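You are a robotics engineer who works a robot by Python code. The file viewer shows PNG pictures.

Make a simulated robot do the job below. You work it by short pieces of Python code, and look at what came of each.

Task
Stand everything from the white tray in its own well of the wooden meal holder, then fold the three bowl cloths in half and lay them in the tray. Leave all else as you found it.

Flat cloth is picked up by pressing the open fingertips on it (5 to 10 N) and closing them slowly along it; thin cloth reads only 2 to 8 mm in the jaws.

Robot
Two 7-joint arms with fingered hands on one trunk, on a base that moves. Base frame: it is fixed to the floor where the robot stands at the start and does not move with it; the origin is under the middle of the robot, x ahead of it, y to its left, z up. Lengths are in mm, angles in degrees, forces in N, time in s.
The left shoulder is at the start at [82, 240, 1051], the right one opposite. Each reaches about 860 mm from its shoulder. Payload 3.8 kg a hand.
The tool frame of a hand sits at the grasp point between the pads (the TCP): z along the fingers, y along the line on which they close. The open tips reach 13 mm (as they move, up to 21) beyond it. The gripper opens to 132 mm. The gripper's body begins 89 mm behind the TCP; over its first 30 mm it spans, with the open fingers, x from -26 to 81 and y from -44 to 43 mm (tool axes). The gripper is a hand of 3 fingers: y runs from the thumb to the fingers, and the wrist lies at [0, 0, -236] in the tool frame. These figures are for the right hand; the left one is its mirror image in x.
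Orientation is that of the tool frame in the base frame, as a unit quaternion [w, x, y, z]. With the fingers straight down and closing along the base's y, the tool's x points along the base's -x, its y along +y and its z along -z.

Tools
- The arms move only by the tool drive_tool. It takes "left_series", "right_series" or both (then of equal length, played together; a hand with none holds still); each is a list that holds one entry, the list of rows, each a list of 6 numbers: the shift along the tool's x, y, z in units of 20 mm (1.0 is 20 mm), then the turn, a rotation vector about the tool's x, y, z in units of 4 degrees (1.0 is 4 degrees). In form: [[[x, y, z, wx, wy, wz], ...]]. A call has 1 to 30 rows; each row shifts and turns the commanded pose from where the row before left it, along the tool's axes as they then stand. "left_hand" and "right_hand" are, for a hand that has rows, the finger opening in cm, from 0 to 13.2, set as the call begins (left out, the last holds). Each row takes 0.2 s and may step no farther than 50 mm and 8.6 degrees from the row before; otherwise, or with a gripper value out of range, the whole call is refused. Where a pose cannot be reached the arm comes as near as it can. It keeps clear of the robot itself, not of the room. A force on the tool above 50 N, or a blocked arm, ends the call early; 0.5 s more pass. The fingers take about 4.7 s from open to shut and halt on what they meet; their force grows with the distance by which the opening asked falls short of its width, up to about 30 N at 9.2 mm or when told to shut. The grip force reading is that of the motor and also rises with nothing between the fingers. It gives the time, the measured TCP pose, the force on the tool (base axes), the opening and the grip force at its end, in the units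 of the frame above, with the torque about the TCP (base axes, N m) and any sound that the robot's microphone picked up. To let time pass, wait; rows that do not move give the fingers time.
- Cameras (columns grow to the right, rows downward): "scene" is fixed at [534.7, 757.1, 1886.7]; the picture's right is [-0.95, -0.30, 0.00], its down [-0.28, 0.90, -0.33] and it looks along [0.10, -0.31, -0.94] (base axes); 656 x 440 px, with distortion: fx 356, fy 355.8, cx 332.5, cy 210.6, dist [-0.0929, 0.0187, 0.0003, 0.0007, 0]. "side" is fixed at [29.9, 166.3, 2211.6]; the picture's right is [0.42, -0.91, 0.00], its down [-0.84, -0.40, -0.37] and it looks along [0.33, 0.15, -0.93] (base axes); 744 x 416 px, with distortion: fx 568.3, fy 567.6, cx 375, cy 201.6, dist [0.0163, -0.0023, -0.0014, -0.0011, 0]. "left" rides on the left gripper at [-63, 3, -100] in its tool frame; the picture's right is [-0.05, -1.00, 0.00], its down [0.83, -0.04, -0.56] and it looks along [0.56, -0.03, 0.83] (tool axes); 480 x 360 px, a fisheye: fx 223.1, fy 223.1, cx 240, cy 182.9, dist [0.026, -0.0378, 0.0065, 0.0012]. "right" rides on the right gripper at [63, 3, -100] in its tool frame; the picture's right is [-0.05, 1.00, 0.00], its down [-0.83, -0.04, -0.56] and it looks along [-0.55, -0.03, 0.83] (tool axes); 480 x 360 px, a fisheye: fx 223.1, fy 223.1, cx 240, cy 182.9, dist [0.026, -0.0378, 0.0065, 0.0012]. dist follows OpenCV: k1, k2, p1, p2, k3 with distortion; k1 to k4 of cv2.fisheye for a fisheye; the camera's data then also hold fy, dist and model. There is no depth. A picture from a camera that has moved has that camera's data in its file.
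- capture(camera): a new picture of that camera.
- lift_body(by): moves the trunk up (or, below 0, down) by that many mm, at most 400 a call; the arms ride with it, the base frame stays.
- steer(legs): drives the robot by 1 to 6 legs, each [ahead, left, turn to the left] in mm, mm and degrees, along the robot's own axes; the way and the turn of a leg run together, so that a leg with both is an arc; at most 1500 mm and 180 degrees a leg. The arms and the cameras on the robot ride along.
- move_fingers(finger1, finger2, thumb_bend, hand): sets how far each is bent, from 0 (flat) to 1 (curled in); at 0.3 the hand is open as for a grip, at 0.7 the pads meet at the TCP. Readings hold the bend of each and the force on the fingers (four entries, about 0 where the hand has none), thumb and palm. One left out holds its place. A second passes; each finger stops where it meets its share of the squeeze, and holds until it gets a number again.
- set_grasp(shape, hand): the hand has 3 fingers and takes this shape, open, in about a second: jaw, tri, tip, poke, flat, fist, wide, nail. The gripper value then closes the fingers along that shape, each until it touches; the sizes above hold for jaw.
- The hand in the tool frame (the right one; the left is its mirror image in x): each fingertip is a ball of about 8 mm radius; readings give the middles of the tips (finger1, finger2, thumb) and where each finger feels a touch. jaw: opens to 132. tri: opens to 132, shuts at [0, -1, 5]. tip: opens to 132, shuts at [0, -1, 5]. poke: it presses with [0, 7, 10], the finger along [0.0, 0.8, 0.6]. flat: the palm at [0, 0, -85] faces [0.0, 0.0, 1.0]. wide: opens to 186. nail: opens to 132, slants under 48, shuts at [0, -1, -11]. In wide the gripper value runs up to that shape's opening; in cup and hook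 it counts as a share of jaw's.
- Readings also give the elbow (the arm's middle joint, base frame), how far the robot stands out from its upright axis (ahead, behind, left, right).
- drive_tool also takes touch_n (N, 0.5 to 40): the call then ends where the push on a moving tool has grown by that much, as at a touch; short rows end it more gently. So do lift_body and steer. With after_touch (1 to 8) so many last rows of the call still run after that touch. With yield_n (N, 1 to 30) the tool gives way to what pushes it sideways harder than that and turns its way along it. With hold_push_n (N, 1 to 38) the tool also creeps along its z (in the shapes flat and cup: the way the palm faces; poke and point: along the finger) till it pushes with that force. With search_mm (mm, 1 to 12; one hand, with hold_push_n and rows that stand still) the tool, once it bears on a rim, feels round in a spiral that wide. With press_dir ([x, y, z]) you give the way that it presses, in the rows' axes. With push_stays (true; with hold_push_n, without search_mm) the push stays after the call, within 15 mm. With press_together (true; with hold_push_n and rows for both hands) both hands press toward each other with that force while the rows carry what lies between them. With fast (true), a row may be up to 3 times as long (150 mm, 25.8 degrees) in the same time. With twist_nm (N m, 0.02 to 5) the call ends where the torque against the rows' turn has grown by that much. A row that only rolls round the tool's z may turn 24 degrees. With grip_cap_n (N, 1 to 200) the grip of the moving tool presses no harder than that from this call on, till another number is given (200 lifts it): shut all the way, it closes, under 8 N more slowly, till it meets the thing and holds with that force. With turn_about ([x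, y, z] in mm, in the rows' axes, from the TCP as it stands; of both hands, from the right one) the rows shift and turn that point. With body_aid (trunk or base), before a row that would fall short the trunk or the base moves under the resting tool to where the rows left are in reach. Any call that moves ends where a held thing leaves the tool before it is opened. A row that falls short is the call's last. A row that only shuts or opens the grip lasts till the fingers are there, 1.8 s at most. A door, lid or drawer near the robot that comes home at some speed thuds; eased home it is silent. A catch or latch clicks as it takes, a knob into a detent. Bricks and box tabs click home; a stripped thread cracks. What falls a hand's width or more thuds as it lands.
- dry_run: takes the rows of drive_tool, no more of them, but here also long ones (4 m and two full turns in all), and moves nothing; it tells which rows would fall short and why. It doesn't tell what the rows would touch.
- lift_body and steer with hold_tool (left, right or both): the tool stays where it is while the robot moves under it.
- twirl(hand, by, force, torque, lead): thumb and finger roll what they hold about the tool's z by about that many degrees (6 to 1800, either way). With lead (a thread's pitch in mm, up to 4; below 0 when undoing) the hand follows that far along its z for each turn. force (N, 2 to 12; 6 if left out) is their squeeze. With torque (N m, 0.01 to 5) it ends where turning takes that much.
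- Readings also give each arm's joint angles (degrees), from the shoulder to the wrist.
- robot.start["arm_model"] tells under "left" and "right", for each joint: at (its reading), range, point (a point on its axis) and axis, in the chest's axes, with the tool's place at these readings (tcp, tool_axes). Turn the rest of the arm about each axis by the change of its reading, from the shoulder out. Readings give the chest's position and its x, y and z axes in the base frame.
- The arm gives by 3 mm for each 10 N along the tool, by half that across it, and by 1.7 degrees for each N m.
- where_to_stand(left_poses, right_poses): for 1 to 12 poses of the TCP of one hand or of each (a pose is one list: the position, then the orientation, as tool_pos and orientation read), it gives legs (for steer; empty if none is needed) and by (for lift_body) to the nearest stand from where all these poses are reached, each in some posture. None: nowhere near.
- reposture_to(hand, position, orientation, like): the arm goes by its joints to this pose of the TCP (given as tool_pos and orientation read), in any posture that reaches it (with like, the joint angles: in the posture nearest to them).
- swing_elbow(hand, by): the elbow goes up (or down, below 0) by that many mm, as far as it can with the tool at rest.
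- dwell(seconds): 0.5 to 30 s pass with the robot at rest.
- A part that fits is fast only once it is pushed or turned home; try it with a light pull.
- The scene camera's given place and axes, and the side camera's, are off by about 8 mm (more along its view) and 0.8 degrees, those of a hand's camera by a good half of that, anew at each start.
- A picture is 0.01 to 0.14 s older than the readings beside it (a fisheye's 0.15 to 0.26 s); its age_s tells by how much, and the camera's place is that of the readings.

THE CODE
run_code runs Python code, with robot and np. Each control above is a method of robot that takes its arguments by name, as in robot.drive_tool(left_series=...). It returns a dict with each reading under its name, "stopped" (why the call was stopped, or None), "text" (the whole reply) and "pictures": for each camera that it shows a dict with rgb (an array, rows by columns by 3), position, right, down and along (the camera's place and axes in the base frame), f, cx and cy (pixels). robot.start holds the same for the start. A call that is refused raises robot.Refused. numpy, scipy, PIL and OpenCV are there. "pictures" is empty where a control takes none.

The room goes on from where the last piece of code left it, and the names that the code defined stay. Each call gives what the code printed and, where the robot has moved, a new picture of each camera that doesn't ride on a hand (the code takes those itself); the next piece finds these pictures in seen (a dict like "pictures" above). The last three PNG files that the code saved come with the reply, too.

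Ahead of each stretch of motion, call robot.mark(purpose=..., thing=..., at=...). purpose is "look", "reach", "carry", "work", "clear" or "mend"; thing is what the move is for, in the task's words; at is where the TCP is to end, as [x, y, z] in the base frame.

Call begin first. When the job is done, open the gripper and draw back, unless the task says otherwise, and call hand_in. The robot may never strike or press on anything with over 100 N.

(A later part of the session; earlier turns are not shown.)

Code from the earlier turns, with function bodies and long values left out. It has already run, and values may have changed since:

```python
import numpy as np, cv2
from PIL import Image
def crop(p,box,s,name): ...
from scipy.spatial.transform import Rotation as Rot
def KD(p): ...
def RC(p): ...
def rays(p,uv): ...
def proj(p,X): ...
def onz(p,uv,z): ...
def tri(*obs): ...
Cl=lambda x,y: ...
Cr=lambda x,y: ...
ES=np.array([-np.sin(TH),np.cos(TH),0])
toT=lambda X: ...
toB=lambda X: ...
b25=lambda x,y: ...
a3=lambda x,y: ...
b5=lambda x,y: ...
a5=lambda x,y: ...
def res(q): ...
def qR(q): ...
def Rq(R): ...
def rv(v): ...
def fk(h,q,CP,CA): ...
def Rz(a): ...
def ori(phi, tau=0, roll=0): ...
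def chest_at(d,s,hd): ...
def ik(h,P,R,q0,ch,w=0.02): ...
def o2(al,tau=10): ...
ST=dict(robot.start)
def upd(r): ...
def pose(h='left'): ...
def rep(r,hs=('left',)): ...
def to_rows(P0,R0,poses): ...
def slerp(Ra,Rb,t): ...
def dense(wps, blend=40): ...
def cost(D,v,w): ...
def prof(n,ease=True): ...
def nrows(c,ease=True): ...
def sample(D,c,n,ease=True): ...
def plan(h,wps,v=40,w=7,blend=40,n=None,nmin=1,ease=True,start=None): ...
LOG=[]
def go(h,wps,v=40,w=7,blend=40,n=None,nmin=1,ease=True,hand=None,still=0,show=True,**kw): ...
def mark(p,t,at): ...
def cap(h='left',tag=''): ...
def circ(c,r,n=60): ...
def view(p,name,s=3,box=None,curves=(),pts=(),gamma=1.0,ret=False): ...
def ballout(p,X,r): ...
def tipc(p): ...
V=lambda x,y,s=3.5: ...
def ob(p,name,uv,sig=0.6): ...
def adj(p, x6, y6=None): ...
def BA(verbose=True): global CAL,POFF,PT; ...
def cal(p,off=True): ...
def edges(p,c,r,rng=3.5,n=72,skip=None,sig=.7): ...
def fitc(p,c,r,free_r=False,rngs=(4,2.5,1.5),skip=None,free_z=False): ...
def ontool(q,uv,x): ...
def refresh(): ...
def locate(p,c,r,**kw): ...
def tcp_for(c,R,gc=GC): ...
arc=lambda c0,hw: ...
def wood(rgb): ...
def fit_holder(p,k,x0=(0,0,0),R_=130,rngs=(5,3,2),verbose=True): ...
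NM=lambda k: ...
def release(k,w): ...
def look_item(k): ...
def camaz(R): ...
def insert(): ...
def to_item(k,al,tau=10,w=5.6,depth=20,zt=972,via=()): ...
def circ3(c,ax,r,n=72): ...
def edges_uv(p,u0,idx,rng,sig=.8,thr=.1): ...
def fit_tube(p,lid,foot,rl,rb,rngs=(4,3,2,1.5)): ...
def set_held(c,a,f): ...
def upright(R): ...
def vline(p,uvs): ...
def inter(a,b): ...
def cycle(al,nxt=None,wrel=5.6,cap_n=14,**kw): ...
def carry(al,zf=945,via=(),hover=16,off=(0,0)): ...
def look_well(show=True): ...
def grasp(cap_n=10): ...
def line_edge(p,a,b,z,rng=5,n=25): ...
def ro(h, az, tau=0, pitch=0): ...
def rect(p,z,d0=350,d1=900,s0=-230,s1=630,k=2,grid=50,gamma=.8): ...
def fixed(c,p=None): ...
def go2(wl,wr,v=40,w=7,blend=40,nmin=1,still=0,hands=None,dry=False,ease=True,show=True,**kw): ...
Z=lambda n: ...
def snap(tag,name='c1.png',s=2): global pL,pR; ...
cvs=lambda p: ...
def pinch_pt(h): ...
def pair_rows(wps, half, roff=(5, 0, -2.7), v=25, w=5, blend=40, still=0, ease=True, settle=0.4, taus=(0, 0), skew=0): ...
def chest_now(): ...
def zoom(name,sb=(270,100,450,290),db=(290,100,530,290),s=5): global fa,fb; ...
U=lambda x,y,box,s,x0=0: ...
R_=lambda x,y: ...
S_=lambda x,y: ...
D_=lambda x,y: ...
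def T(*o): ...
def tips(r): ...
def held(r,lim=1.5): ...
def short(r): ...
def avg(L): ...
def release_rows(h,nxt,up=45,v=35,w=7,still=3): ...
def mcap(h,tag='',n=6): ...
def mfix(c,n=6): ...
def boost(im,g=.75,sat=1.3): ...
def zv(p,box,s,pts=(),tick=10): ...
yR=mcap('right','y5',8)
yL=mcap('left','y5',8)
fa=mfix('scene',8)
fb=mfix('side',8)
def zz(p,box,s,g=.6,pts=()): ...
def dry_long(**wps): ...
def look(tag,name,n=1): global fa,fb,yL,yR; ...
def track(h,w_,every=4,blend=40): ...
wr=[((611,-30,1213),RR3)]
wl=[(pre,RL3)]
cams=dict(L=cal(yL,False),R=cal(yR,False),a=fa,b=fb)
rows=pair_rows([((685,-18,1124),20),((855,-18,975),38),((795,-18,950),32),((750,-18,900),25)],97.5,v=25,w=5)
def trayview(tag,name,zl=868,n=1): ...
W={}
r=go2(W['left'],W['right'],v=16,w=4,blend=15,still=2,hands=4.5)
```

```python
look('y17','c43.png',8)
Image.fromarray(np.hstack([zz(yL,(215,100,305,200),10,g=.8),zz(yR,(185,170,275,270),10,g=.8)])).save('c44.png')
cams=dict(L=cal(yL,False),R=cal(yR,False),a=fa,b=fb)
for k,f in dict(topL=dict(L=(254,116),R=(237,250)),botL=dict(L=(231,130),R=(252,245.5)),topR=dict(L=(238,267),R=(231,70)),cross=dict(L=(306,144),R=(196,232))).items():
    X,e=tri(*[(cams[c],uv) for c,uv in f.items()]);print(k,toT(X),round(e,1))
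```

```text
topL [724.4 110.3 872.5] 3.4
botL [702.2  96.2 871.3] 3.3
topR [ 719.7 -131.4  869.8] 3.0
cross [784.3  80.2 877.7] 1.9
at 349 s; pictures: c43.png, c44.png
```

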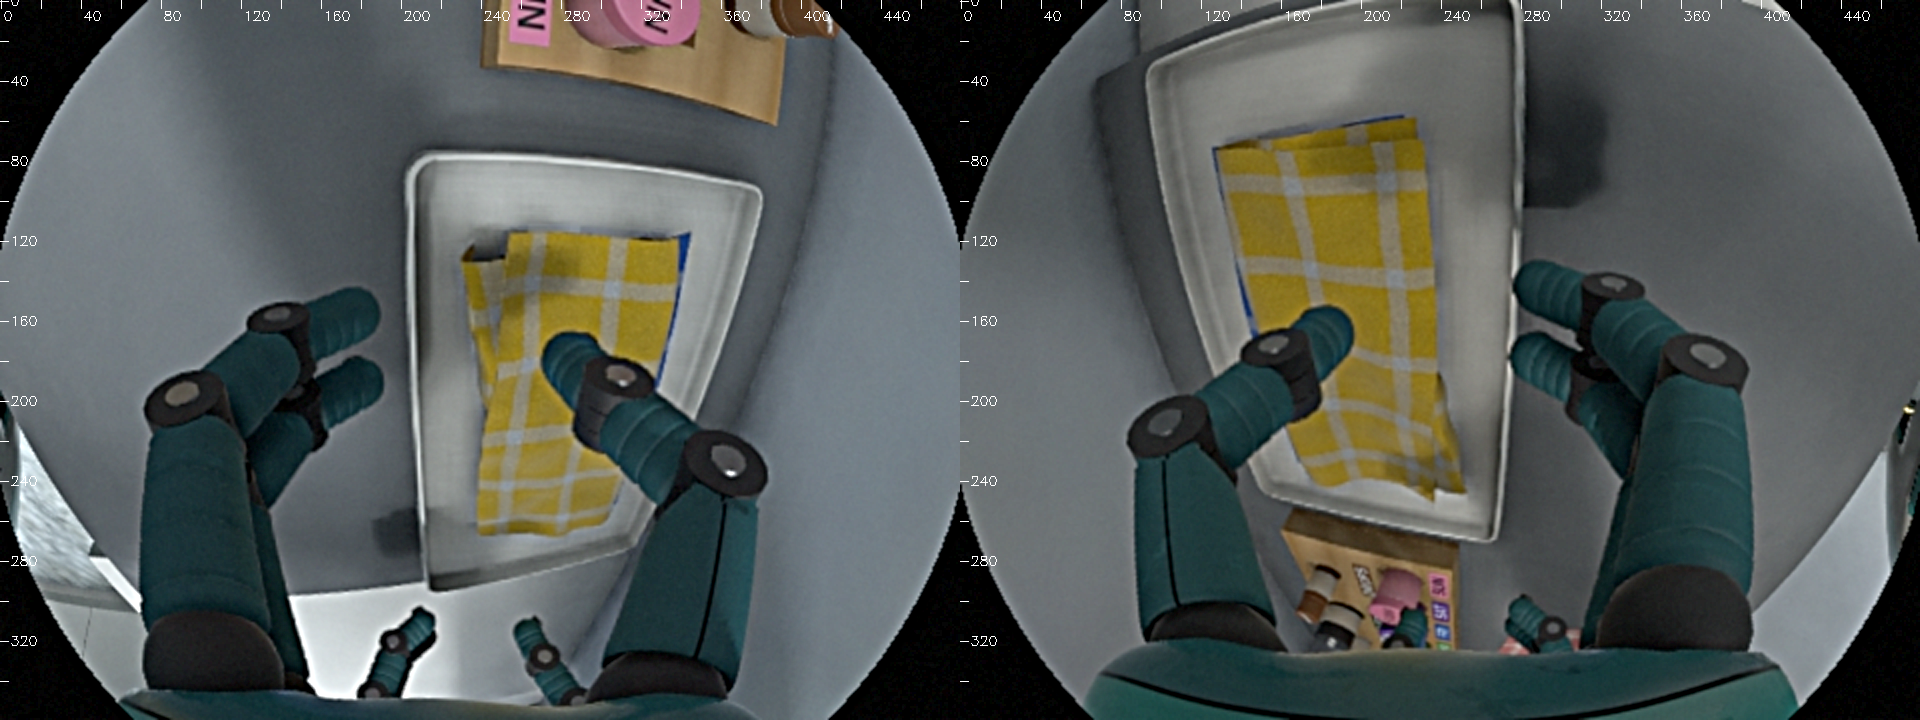

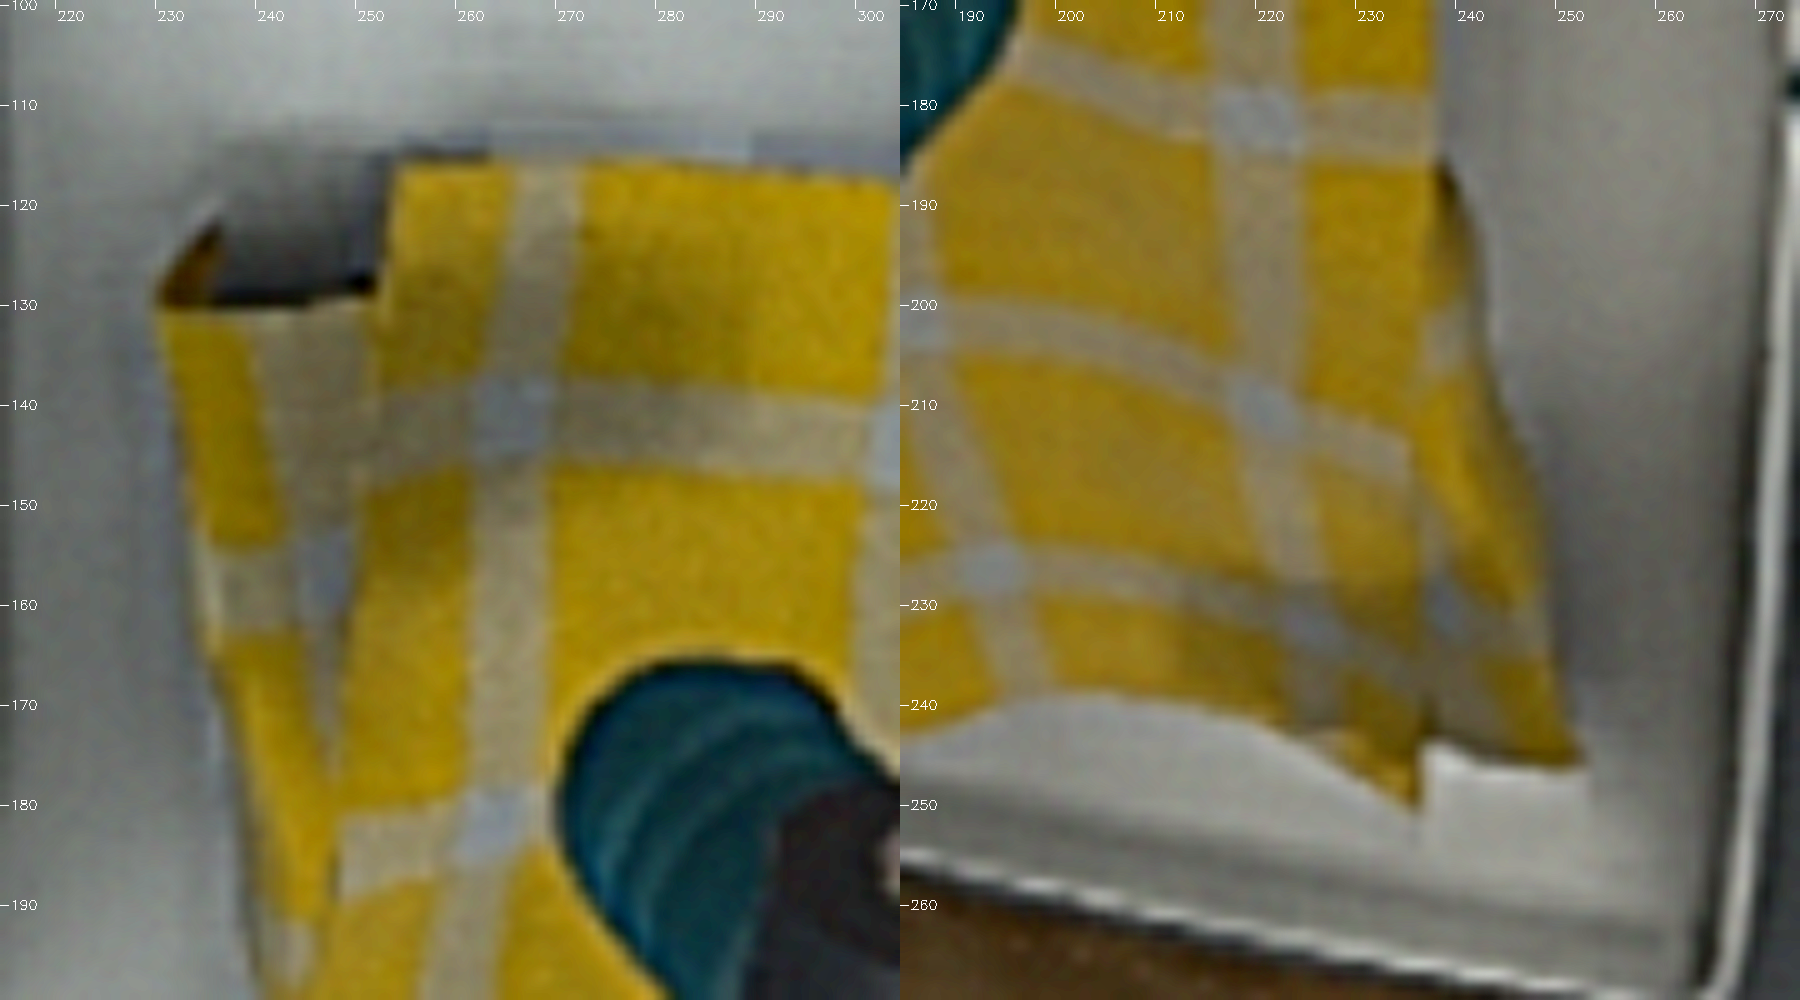

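```python
print(ST['robot x, y, heading'],toT([*ST['robot x, y, heading'][:2],0]))
qL=np.array(ST['left_joint angles']);qR=np.array(ST['right_joint angles'])
for (d_,s_,hd) in((158,57,11),(158,70,13)):
    ch=chest_at(d_,s_,23.1+hd);print('stand',d_,s_,hd)
    for h,P,R,q0 in(('left',(526,552,877),ro('left',90,10),qL),('left',(526,552,1020),ro('left',90,10),qL),('right',(521,395,875),ro('right',-90,0),qR),('right',(521,395,875),ro('right',-90,-10),qR),('right',(521,395,1020),ro('right',-90,-10),qR),('left',(845,65,1010),ro('left',90,0,38),qL),('right',(850,-90,1010),ro('right',-90,0,38),qR),('left',(740,65,900),ro('left',90,0,20),qL),('right',(745,-90,900),ro('right',-90,0,20),qR)):
        q,e,pts=ik(h,toB(P),R,q0,ch);print(' ',h,P,'err',round(e,1),'elbow',toT(pts[3]),'wrist',toT(pts[5]),q)
a=rect(fa,854,360,700,300,660,k=2.5);b=rect(fb,854,360,700,300,660,k=2.5);Image.fromarray(np.hstack([a,b])).save('c45.png')
```

```text
[128.5, 86.2, 23.4] [152.   28.9   0. ]
stand 158 57 11
  left (526, 552, 877) err 0.0 elbow [ 248.5  611.5 1158.6] wrist [ 525.9  511.  1109.8] [ 129.9  101.6 -103.8  114.4  -86.1   83.7   26.9]
  left (526, 552, 1020) err 0.0 elbow [ 250.4  603.6 1182.2] wrist [ 525.9  511.  1252.8] [142.3 100.3 -93.5 105.1 -77.4 105.5  21.8]
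  right (521, 395, 875) err 0.0 elbow [ 492.4   97.3 1106.2] wrist [ 521.   395.1 1111.3] [133.6  -6.6 -76.9  44.3  99.3 -90.  -89.9]
  right (521, 395, 875) err 0.0 elbow [ 535.9   55.3 1106.6] wrist [ 521.   354.1 1107.8] [130.1   3.5 -76.6  63.3  96.2 -79.6 -81.4]
  right (521, 395, 1020) err 0.0 elbow [ 503.8   62.8 1186.4] wrist [ 521.   354.  1252.8] [144.6   4.  -69.9  51.  106.5 -91.2 -87.9]
  left (845, 65, 1010) err 0.0 elbow [ 500.7  288.7 1198.9] wrist [ 699.4   65.1 1196.2] [142.6  23.4 -94.9  61.1 -92.8  65.6  61.5]
  right (850, -90, 1010) err 0.0 elbow [ 542.8 -338.9 1159.9] wrist [ 704.5  -89.8 1196.3] [ 123.8   79.2  -77.7  102.1   73.1  -77.9 -115.5]
  left (740, 65, 900) err 0.0 elbow [ 510.7  320.1 1170.9] wrist [ 659.1   65.1 1122.1] [136.3  27.4 -94.   78.8 -86.9  70.7  70.3]
  right (745, -90, 900) err 0.0 elbow [ 534.2 -358.8 1138. ] wrist [ 664.2  -89.8 1122.1] [ 116.5   82.5  -79.9  115.5   82.9  -79.2 -107.7]
stand 158 70 13
  left (526, 552, 877) err 0.0 elbow [ 253.4  622.5 1162.4] wrist [ 525.9  511.  1109.8] [ 130.3   97.2 -103.6  114.4  -85.5   83.3   29.3]
  left (526, 552, 1020) err 0.0 elbow [ 252.1  613.5 1189.5] wrist [ 525.9  511.  1252.8] [142.5  96.3 -93.6 105.1 -76.1 104.2  23.9]
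  right (521, 395, 875) err 0.0 elbow [ 520.9   95.9 1110.4] wrist [ 521.   395.1 1111.3] [132.    0.3 -77.8  55.   99.5 -89.2 -84.4]
  right (521, 395, 875) err 0.0 elbow [ 555.9   56.9 1108.5] wrist [ 521.   354.1 1107.8] [128.8   9.  -77.   70.8  95.5 -79.3 -77.5]
  right (521, 395, 1020) err 0.0 elbow [ 526.9   61.6 1190.1] wrist [ 521.   354.1 1252.8] [143.   10.1 -70.7  59.8 106.9 -90.4 -83.4]
  left (845, 65, 1010) err 0.0 elbow [ 492.8  281.3 1193. ] wrist [ 699.4   65.1 1196.2] [143.1  17.7 -94.5  54.8 -91.2  65.3  59. ]
  right (850, -90, 1010) err 0.0 elbow [ 538.7 -336.  1159.2] wrist [ 704.5  -89.8 1196.3] [ 122.8   84.4  -77.4  104.4   73.7  -77.4 -116.3]
  left (740, 65, 900) err 0.0 elbow [ 503.7  316.7 1167.2] wrist [ 659.1   65.1 1122.1] [136.9  22.4 -93.5  73.9 -85.9  70.9  68.6]
  right (745, -90, 900) err 0.0 elbow [ 527.7 -355.4 1141. ] wrist [ 664.2  -89.8 1122.1] [ 115.9   88.   -80.4  117.8   83.4  -78.2 -108.9]
at 349 s; pictures: c45.png
```

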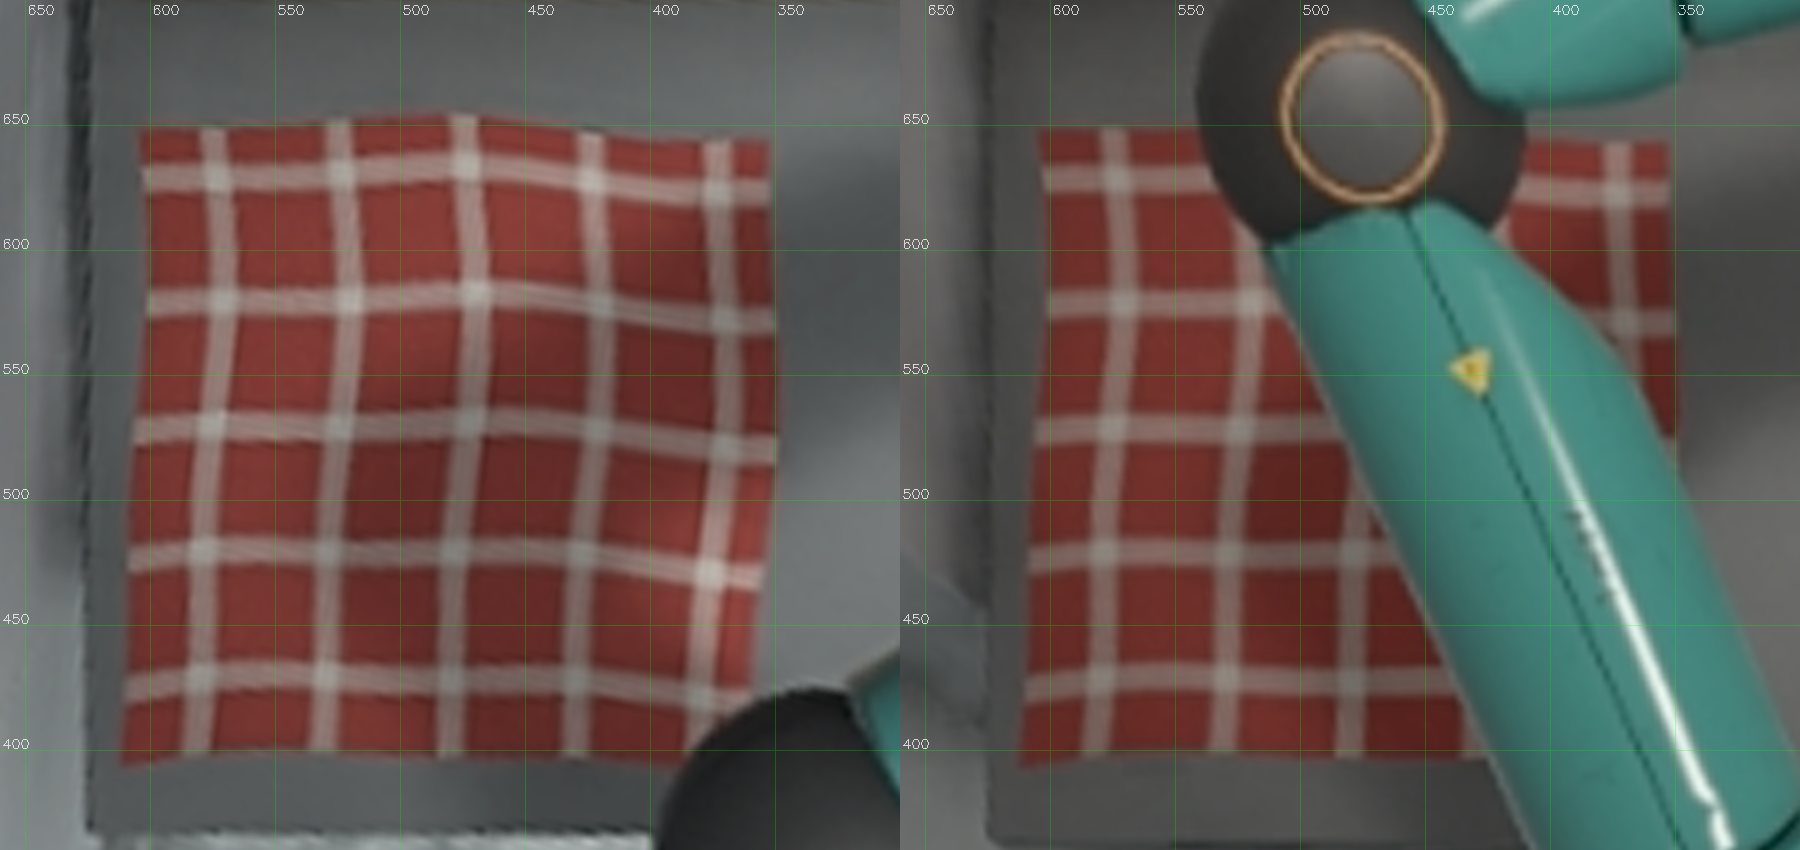

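```python
mark('reach','red bowl cloth',(658,236,978))
r=upd(robot.steer(legs=[[8,30,11.5]]));rep(r,('left','right'));print(r['robot x, y, heading'],toT([*r['robot x, y, heading'][:2],0]))
def thumb_low(R,deg): 
    Rn=rv(ES*np.radians(deg))@R;return Rn
RLr=thumb_low(ro('left',90,10),3.0);RRr=thumb_low(ro('right',-90,-3),2.0)
for h,R in(('left',RLr),('right',RRr)):
    print(h,[toT(R@np.array(t)) for t in([12,31,5.],[-12,31,5.],[0,-32,4.])])
wl=[((590,400,975),ro('left',90,6)),((527,525,935),RLr)];wr=[((600,230,975),ro('right',-90,-4)),((523,385,935),RRr)]
go2(wl+[((527,548,877),RLr)],wr+[((523,392,875),RRr)],dry=True);track('left',wl+[((527,548,877),RLr)]);track('right',wr+[((523,392,875),RRr)])
```

```text
t 350.6 stopped: None chest [158.8, 141.1, 1063.3] {}
Traceback (most recent call last):
  File "code121", line 2, in <module>
    r=upd(robot.steer(legs=[[8,30,11.5]]));rep(r,('left','right'));print(r['robot x, y, heading'],toT([*r['robot x, y, heading'][:2],0]))
                                           ~~~^^^^^^^^^^^^^^^^^^^^
  File "code7", line 14, in rep
    P,R=pose(h)
        ~~~~^^^
  File "code7", line 10, in pose
    def pose(h='left'): return np.array(ST[h+'_tool_pos'],float),qR(ST[h+'_orientation'])
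                                                                 ~~^^^^^^^^^^^^^^^^^^^^^^
TypeError: 'numpy.ndarray' object is not callable
at 351 s; pictures: scene, side
```

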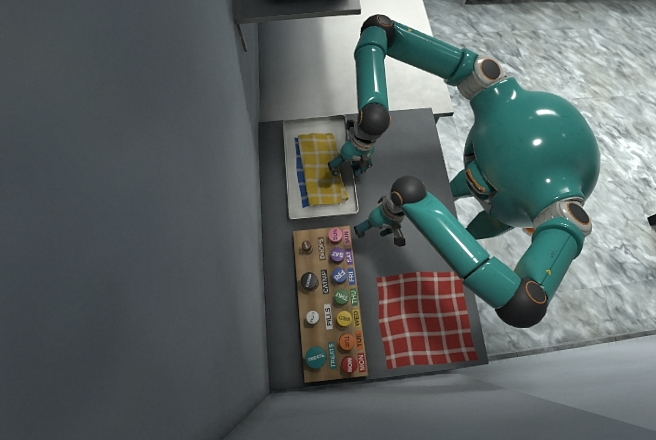

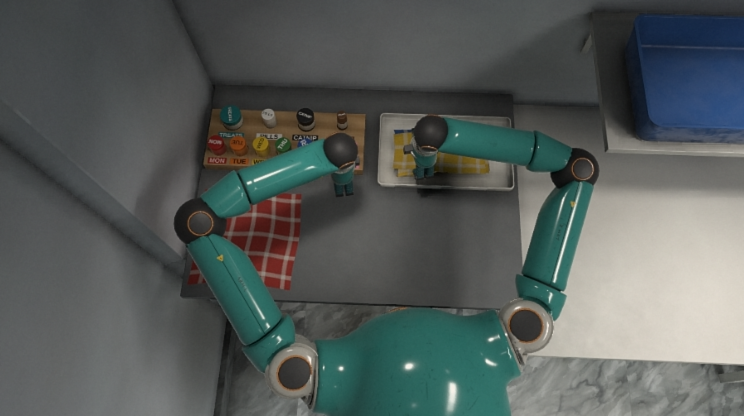

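```python
def qR(q): return Rot.from_quat([q[1],q[2],q[3],q[0]]).as_matrix()
rep(r,('left','right'));print(r['robot x, y, heading'],toT([*r['robot x, y, heading'][:2],0]))
def thumb_low(R,deg): return rv(ES*np.radians(deg))@R
RLr=thumb_low(ro('left',90,10),3.0);RRr=thumb_low(ro('right',-90,-3),2.0)
for h,R in(('left',RLr),('right',RRr)):
    print(h,[toT(R@np.array(t)) for t in([12,31,5.],[-12,31,5.],[0,-32,4.])])
wl=[((585,400,975),ro('left',90,6)),((527,525,935),RLr)];wr=[((600,230,975),ro('right',-90,-4)),((523,375,935),RRr)]
go2(wl+[((527,548,877),RLr)],wr+[((523,392,875),RRr)],dry=True);track('left',wl+[((527,548,877),RLr)]);track('right',wr+[((523,392,875),RRr)])
look('r0','c46.png',3)
Image.fromarray(np.hstack([rect(cal(yL,False),886,600,900,100,420,k=2.5),rect(fa,880,600,900,100,420,k=2.5)])).save('c47.png')
```

```text
t 350.6 stopped: None chest [158.8, 141.1, 1063.3] {}
  left T [655.6 241.4 977.5] z-axis [ 23.    5.1 -97.2] camaz 101.5 F [ 0.4 -0.1 -0.3] w 45.1 gf 0.1 [0.1, 0.0, 0.0, 0.0, 0.1, 0.1] 
    elbow [ 433.2  475.2 1223. ] q [141.1, 58.3, -92.0, 103.9, -77.2, 80.8, 73.9]
  right T [705.1  53.5 975.8] z-axis [ 23.6   4.4 -97.1] camaz -78.5 F [ 0.2  0.4 -0.4] w 43.8 gf 0.1 [0.1, 0.1, 0.1, 0.0, 0.0, 0.0] 
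    elbow [ 587.8 -248.4 1171.1] q [127.4, 62.4, -75.3, 104.8, 95.3, -90.5, -108.8]
[126.0, 117.9, 34.9] [162.2  59.    0. ]
left [array([-31.3, -10.9,  -5.4]), array([-31.1,  12.7,  -1.2]), array([31.7,  0.7, -5.6])]
right [array([-31.2, -11.7,  -4.5]), array([-31.1,  12.2,  -3.3]), array([31.8,  0.2, -5.1])]
13 every row is in reach
left fingertips at the last pose, as now bent (base frame): [[236.0, 710.0, 876.0], [245.0, 688.0, 872.0], [298.0, 723.0, 872.0]]
right fingertips at the last pose, as now bent (base frame): [[304.0, 542.0, 870.0], [294.0, 564.0, 872.0], [355.0, 577.0, 870.0]]
left [655.6 241.4 977.5] elbow [ 432.4  475.8 1222.8] wrist [ 601.2  229.4 1207.2] 0.0 [141.1  58.3 -92.  104.  -77.2  80.8  73.8]
left [590.4 387.6 974. ] elbow [ 356.5  557.  1205. ] wrist [ 585.3  364.2 1209.2] 0.0 [138.6  78.2 -93.6 108.1 -71.4  91.7  46.5]
left [551.7 471.7 952.1] elbow [ 301.9  591.1 1187.2] wrist [ 558.6  437.7 1185.8] 0.0 [136.1  89.9 -96.4 111.5 -75.6  94.1  36. ]
left [527.  539.7 897.8] elbow [ 263.4  609.  1166.7] wrist [ 539.1  498.8 1130.3] 0.0 [ 130.1   97.7 -100.9  112.4  -82.8   88.8   27.7]
left [527. 548. 877.] elbow [ 263.4  610.4 1162.1] wrist [ 539.1  507.  1109.5] 0.0 [ 127.8   97.7 -102.2  112.   -84.5   85.7   27. ]
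right [705.1  53.5 975.8] elbow [ 587.8 -247.4 1171.2] wrist [ 649.4   43.3 1205.3] 0.0 [ 127.4   62.4  -75.3  104.7   95.3  -90.6 -108.7]
right [607.1 218.5 974. ] elbow [ 596.7  -93.7 1174.4] wrist [ 602.5  203.3 1209.8] 0.0 [132.6  35.3 -74.6  87.6 105.8 -91.5 -86.7]
right [554.7 315.2 951.5] elbow [ 564.8    3.2 1162.4] wrist [ 559.6  301.3 1187.4] 0.0 [135.1  17.2 -75.8  72.1 106.1 -89.8 -83.5]
right [523.  385.9 896.5] elbow [ 519.7   74.8 1127.5] wrist [ 531.3  373.7 1132.4] 0.0 [134.1   1.  -78.4  54.3 104.1 -86.6 -86.7]
right [523. 392. 875.] elbow [ 515.9   81.  1114.8] wrist [ 531.3  379.8 1110.9] 0.0 [132.5  -0.9 -79.6  52.3 103.1 -85.  -87.4]
at 351 s; pictures: scene, side, c46.png, c47.png
```

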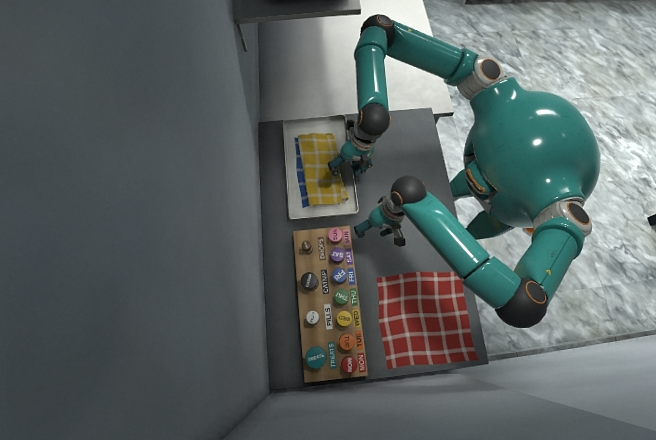

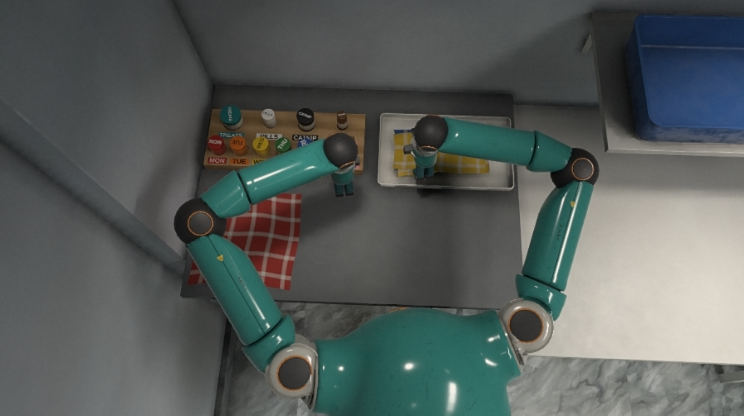

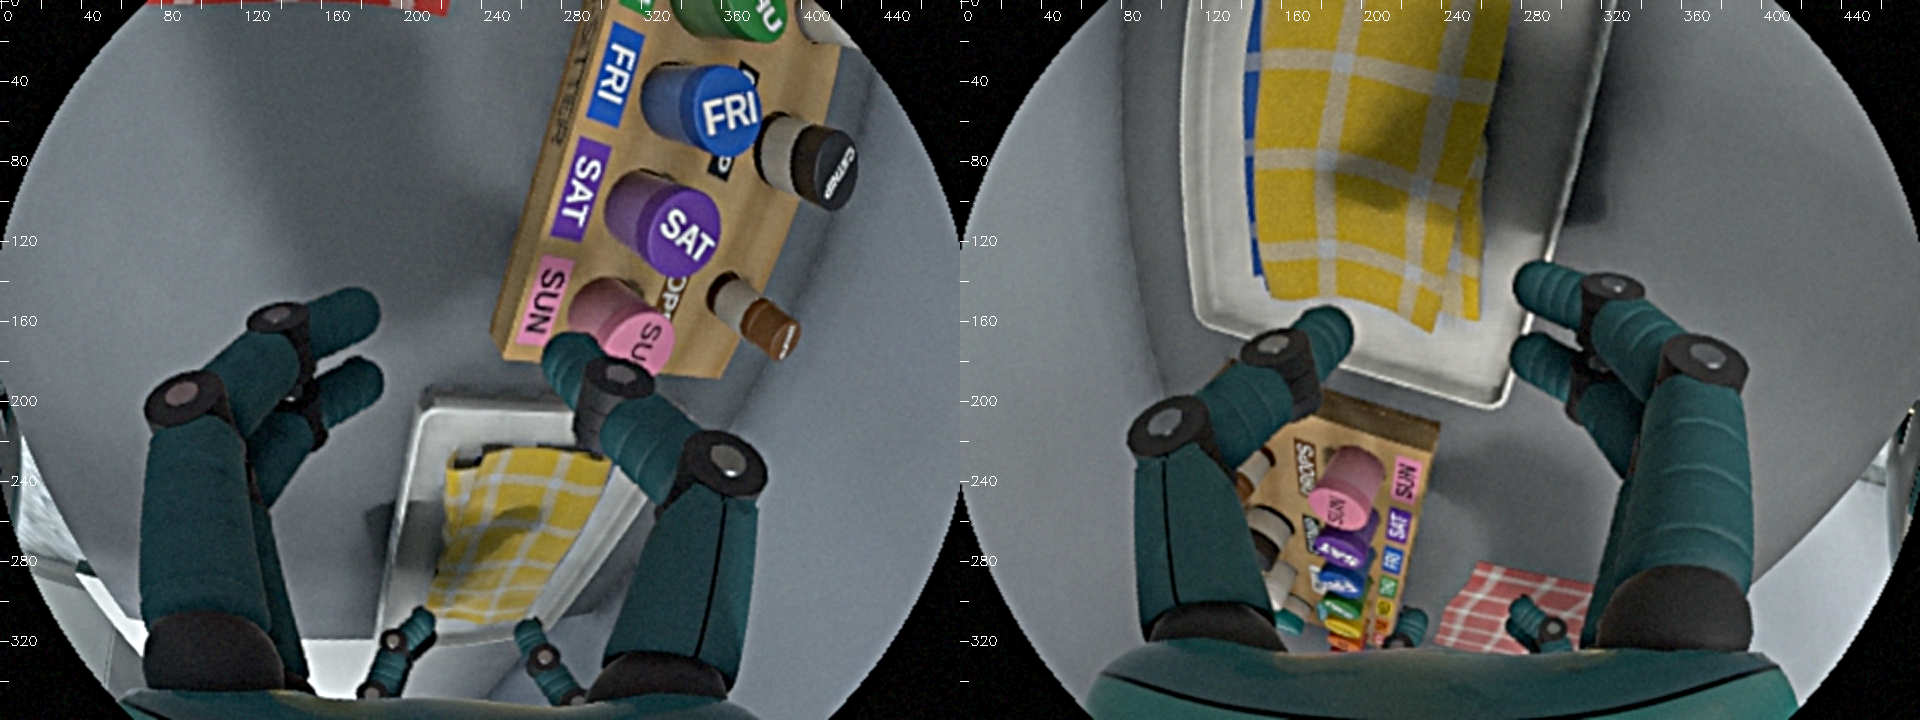

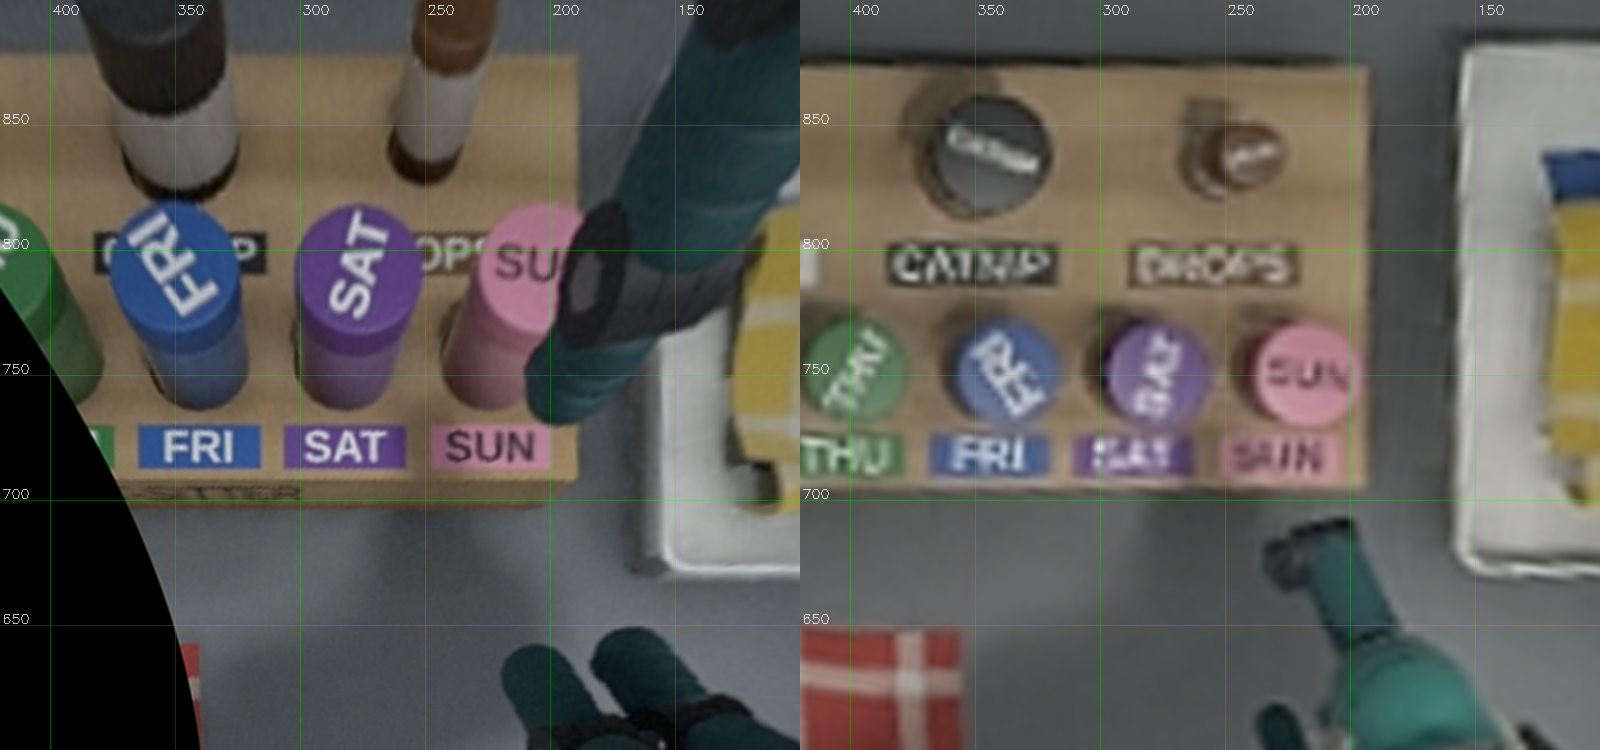

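```python
wl=[((585,400,975),ro('left',90,6)),((527,522,925),RLr)];wr=[((600,230,975),ro('right',-90,-4)),((523,372,925),RRr)]
mark('reach','red bowl cloth',(525,447,925))
r=go2(wl,wr,v=32,w=6,still=2,hands=4.4)
look('r1','c48.png',3)
Image.fromarray(np.hstack([rect(cal(yL,False),861,370,680,320,660,k=2.7),rect(cal(yR,False),859,370,680,290,630,k=2.7)])).save('c49.png')
```

```text
t 354.0 stopped: None chest [159.5, 140.8, 1061.6] {}
  left T [526.5 521.9 925.1] z-axis [ -5.   17.4 -98.3] camaz 89.3 F [ 0.3 -0.6 -0.3] w 44.8 gf 0.1 [0.0, 0.0, 0.0, 0.0, 0.1, 0.1] 
    elbow [ 267.3  605.8 1170.1] q [131.9, 97.0, -97.0, 113.4, -80.3, 93.5, 29.9]
  right T [522.5 371.4 924.8] z-axis [ -3.2   5.6 -99.8] camaz -90.1 F [ 0.3  0.1 -0.3] w 43.8 gf 0.1 [0.1, 0.0, 0.0, 0.0, 0.1, 0.0] 
    elbow [ 530.    59.9 1142.2] q [135.7, 4.9, -76.0, 59.4, 104.6, -88.9, -84.4]
at 354 s; pictures: scene, side, c48.png, c49.png
```

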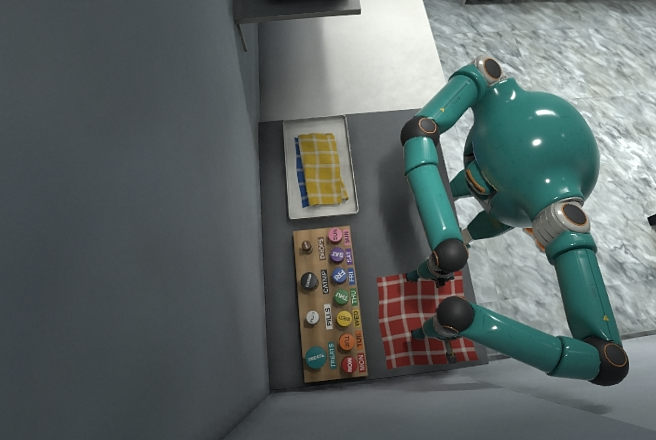

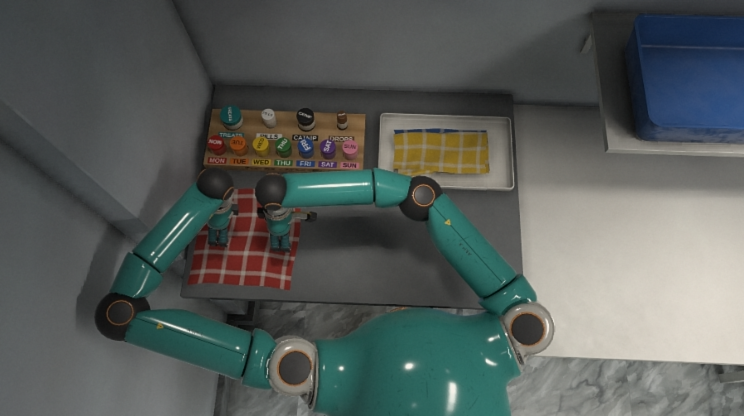

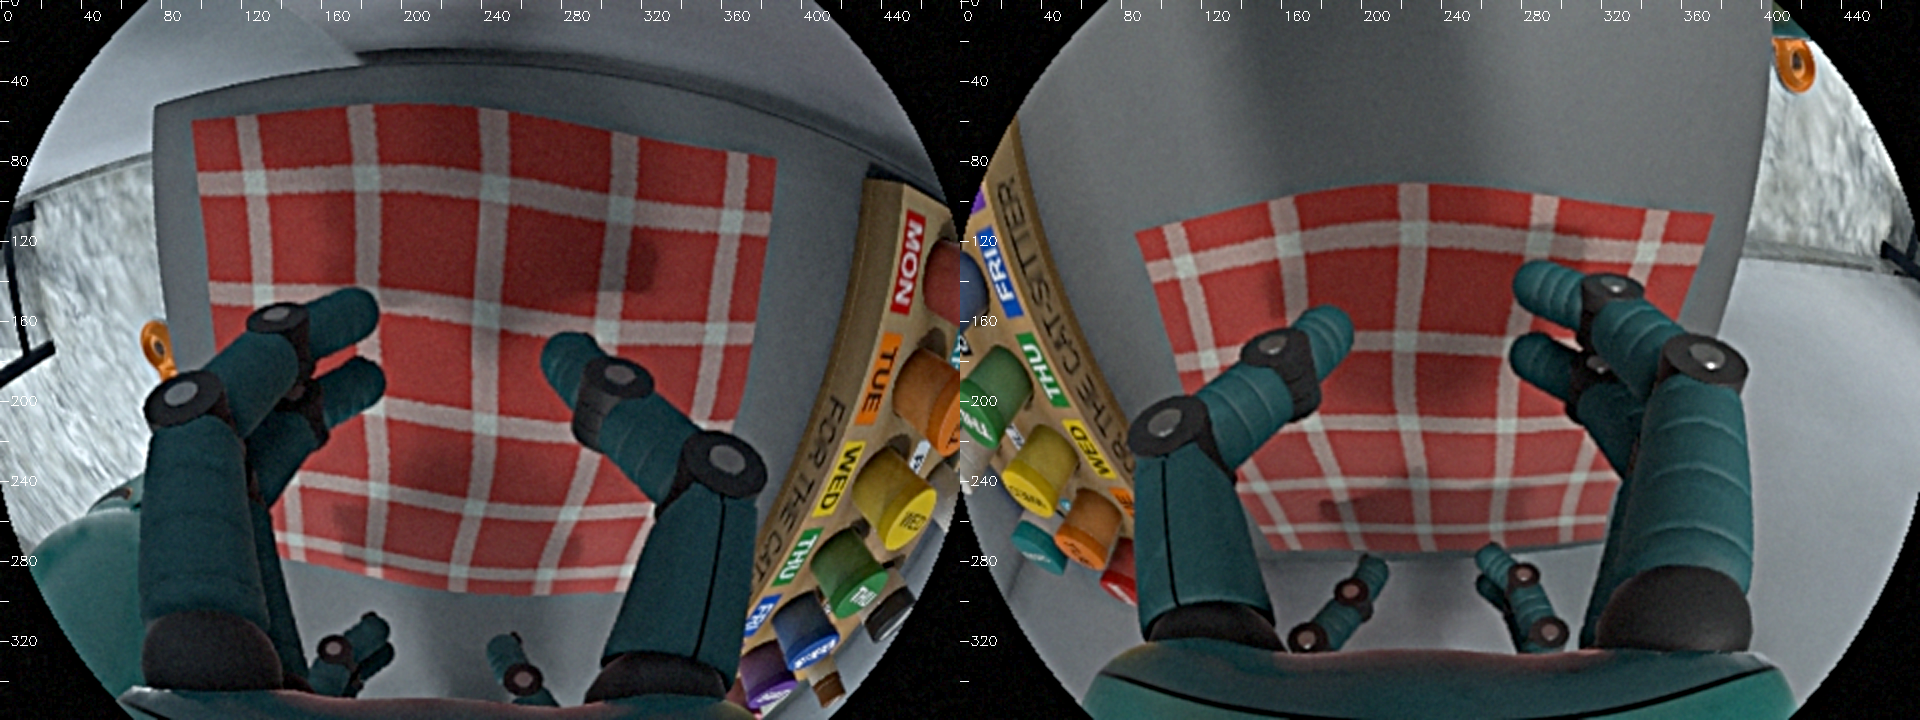

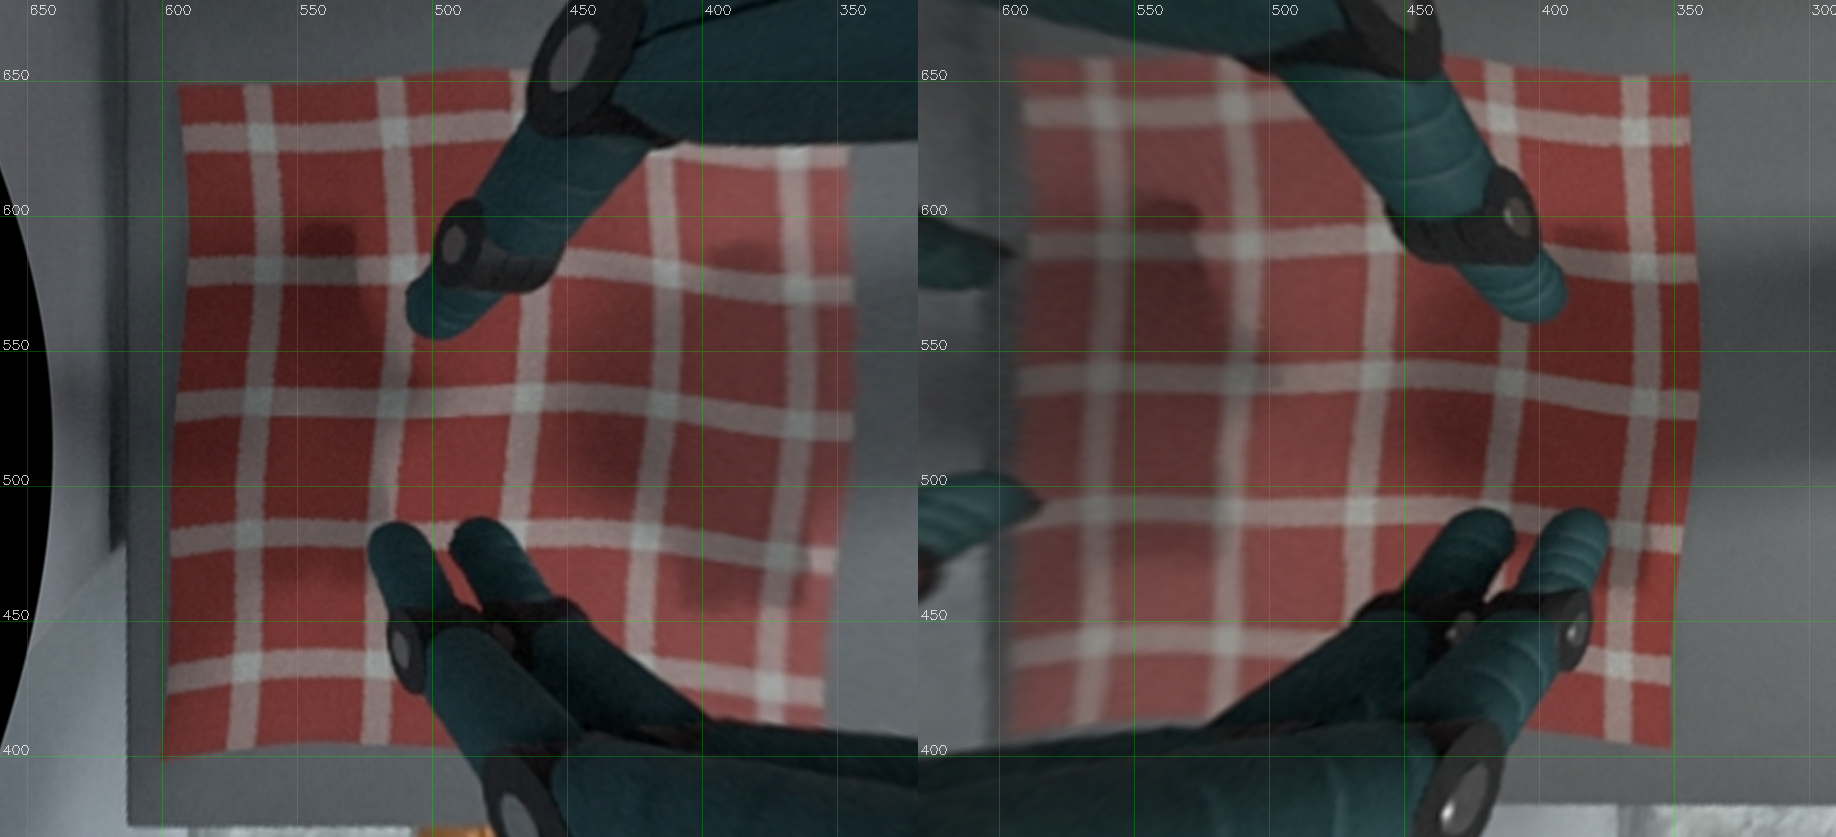

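```python
mark('reach','red bowl cloth',(541,465,877))
r=go2([((540,540,900),RLr),((541,543,881.5),RLr)],[((540,384,898),RRr),((541,386,878.5),RRr)],v=14,w=4,blend=12,hands=4.0)
r=upd(robot.drive_tool(left_series=Z(6),right_series=Z(6),hold_push_n=6));rep(r,('left','right'));tips(r)
look('r2','c50.png',2)
```

```text
t 355.6 stopped: None chest [159.3, 141.0, 1062.2] {}
  left T [541.1 542.8 881.5] z-axis [ -5.2  17.3 -98.4] camaz 89.7 F [-0.1  0.  -0.2] w 41.3 gf 0.1 [0.0, 0.0, 0.0, 0.1, 0.0, 0.0] 
    elbow [ 277.8  605.6 1163.9] q [128.6, 95.1, -102.2, 109.5, -83.5, 86.3, 27.4]
  right T [540.7 385.5 878.2] z-axis [ -3.3   4.6 -99.8] camaz -90.0 F [ 0.2  0.3 -0.1] w 40.3 gf 0.1 [0.0, 0.0, 0.0, 0.0, 0.1, 0.0] 
    elbow [ 520.8   76.8 1111.2] q [131.7, -0.1, -78.1, 50.6, 101.6, -86.9, -89.8]
t 356.9 stopped: None chest [159.0, 140.1, 1062.4] {}
  left T [541.3 543.6 879.1] z-axis [ -4.4  17.4 -98.4] camaz 90.0 F [1.2 0.5 6. ] w 40.0 gf 0.0 [0.0, 0.1, 0.0, 0.1, 6.4, 0.0] 
    elbow [ 276.1  606.4 1162.9] q [128.1, 95.4, -102.1, 109.9, -84.2, 85.5, 27.6]
  right T [540.6 385.8 875.5] z-axis [ -2.7   5.2 -99.8] camaz -90.0 F [0.8 0.4 6.6] w 41.0 gf 0.1 [0.0, 0.0, 0.0, 0.1, 0.5, 0.0] 
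    elbow [ 521.9   76.4 1110. ] q [131.3, 0.0, -78.2, 51.2, 101.0, -86.4, -89.4]
   left 40.0 0.0 [[-11.9, 28.5, 5.4], [12.1, 27.2, 5.3], [-0.8, -28.6, 3.4]] [0.58, 0.58, 0.58]
   right 41.0 0.1 [[11.4, 28.6, 4.7], [-11.3, 27.8, 5.0], [0.4, -29.4, 3.8]] [0.58, 0.58, 0.57]
at 357 s; pictures: scene, side, c50.png
```

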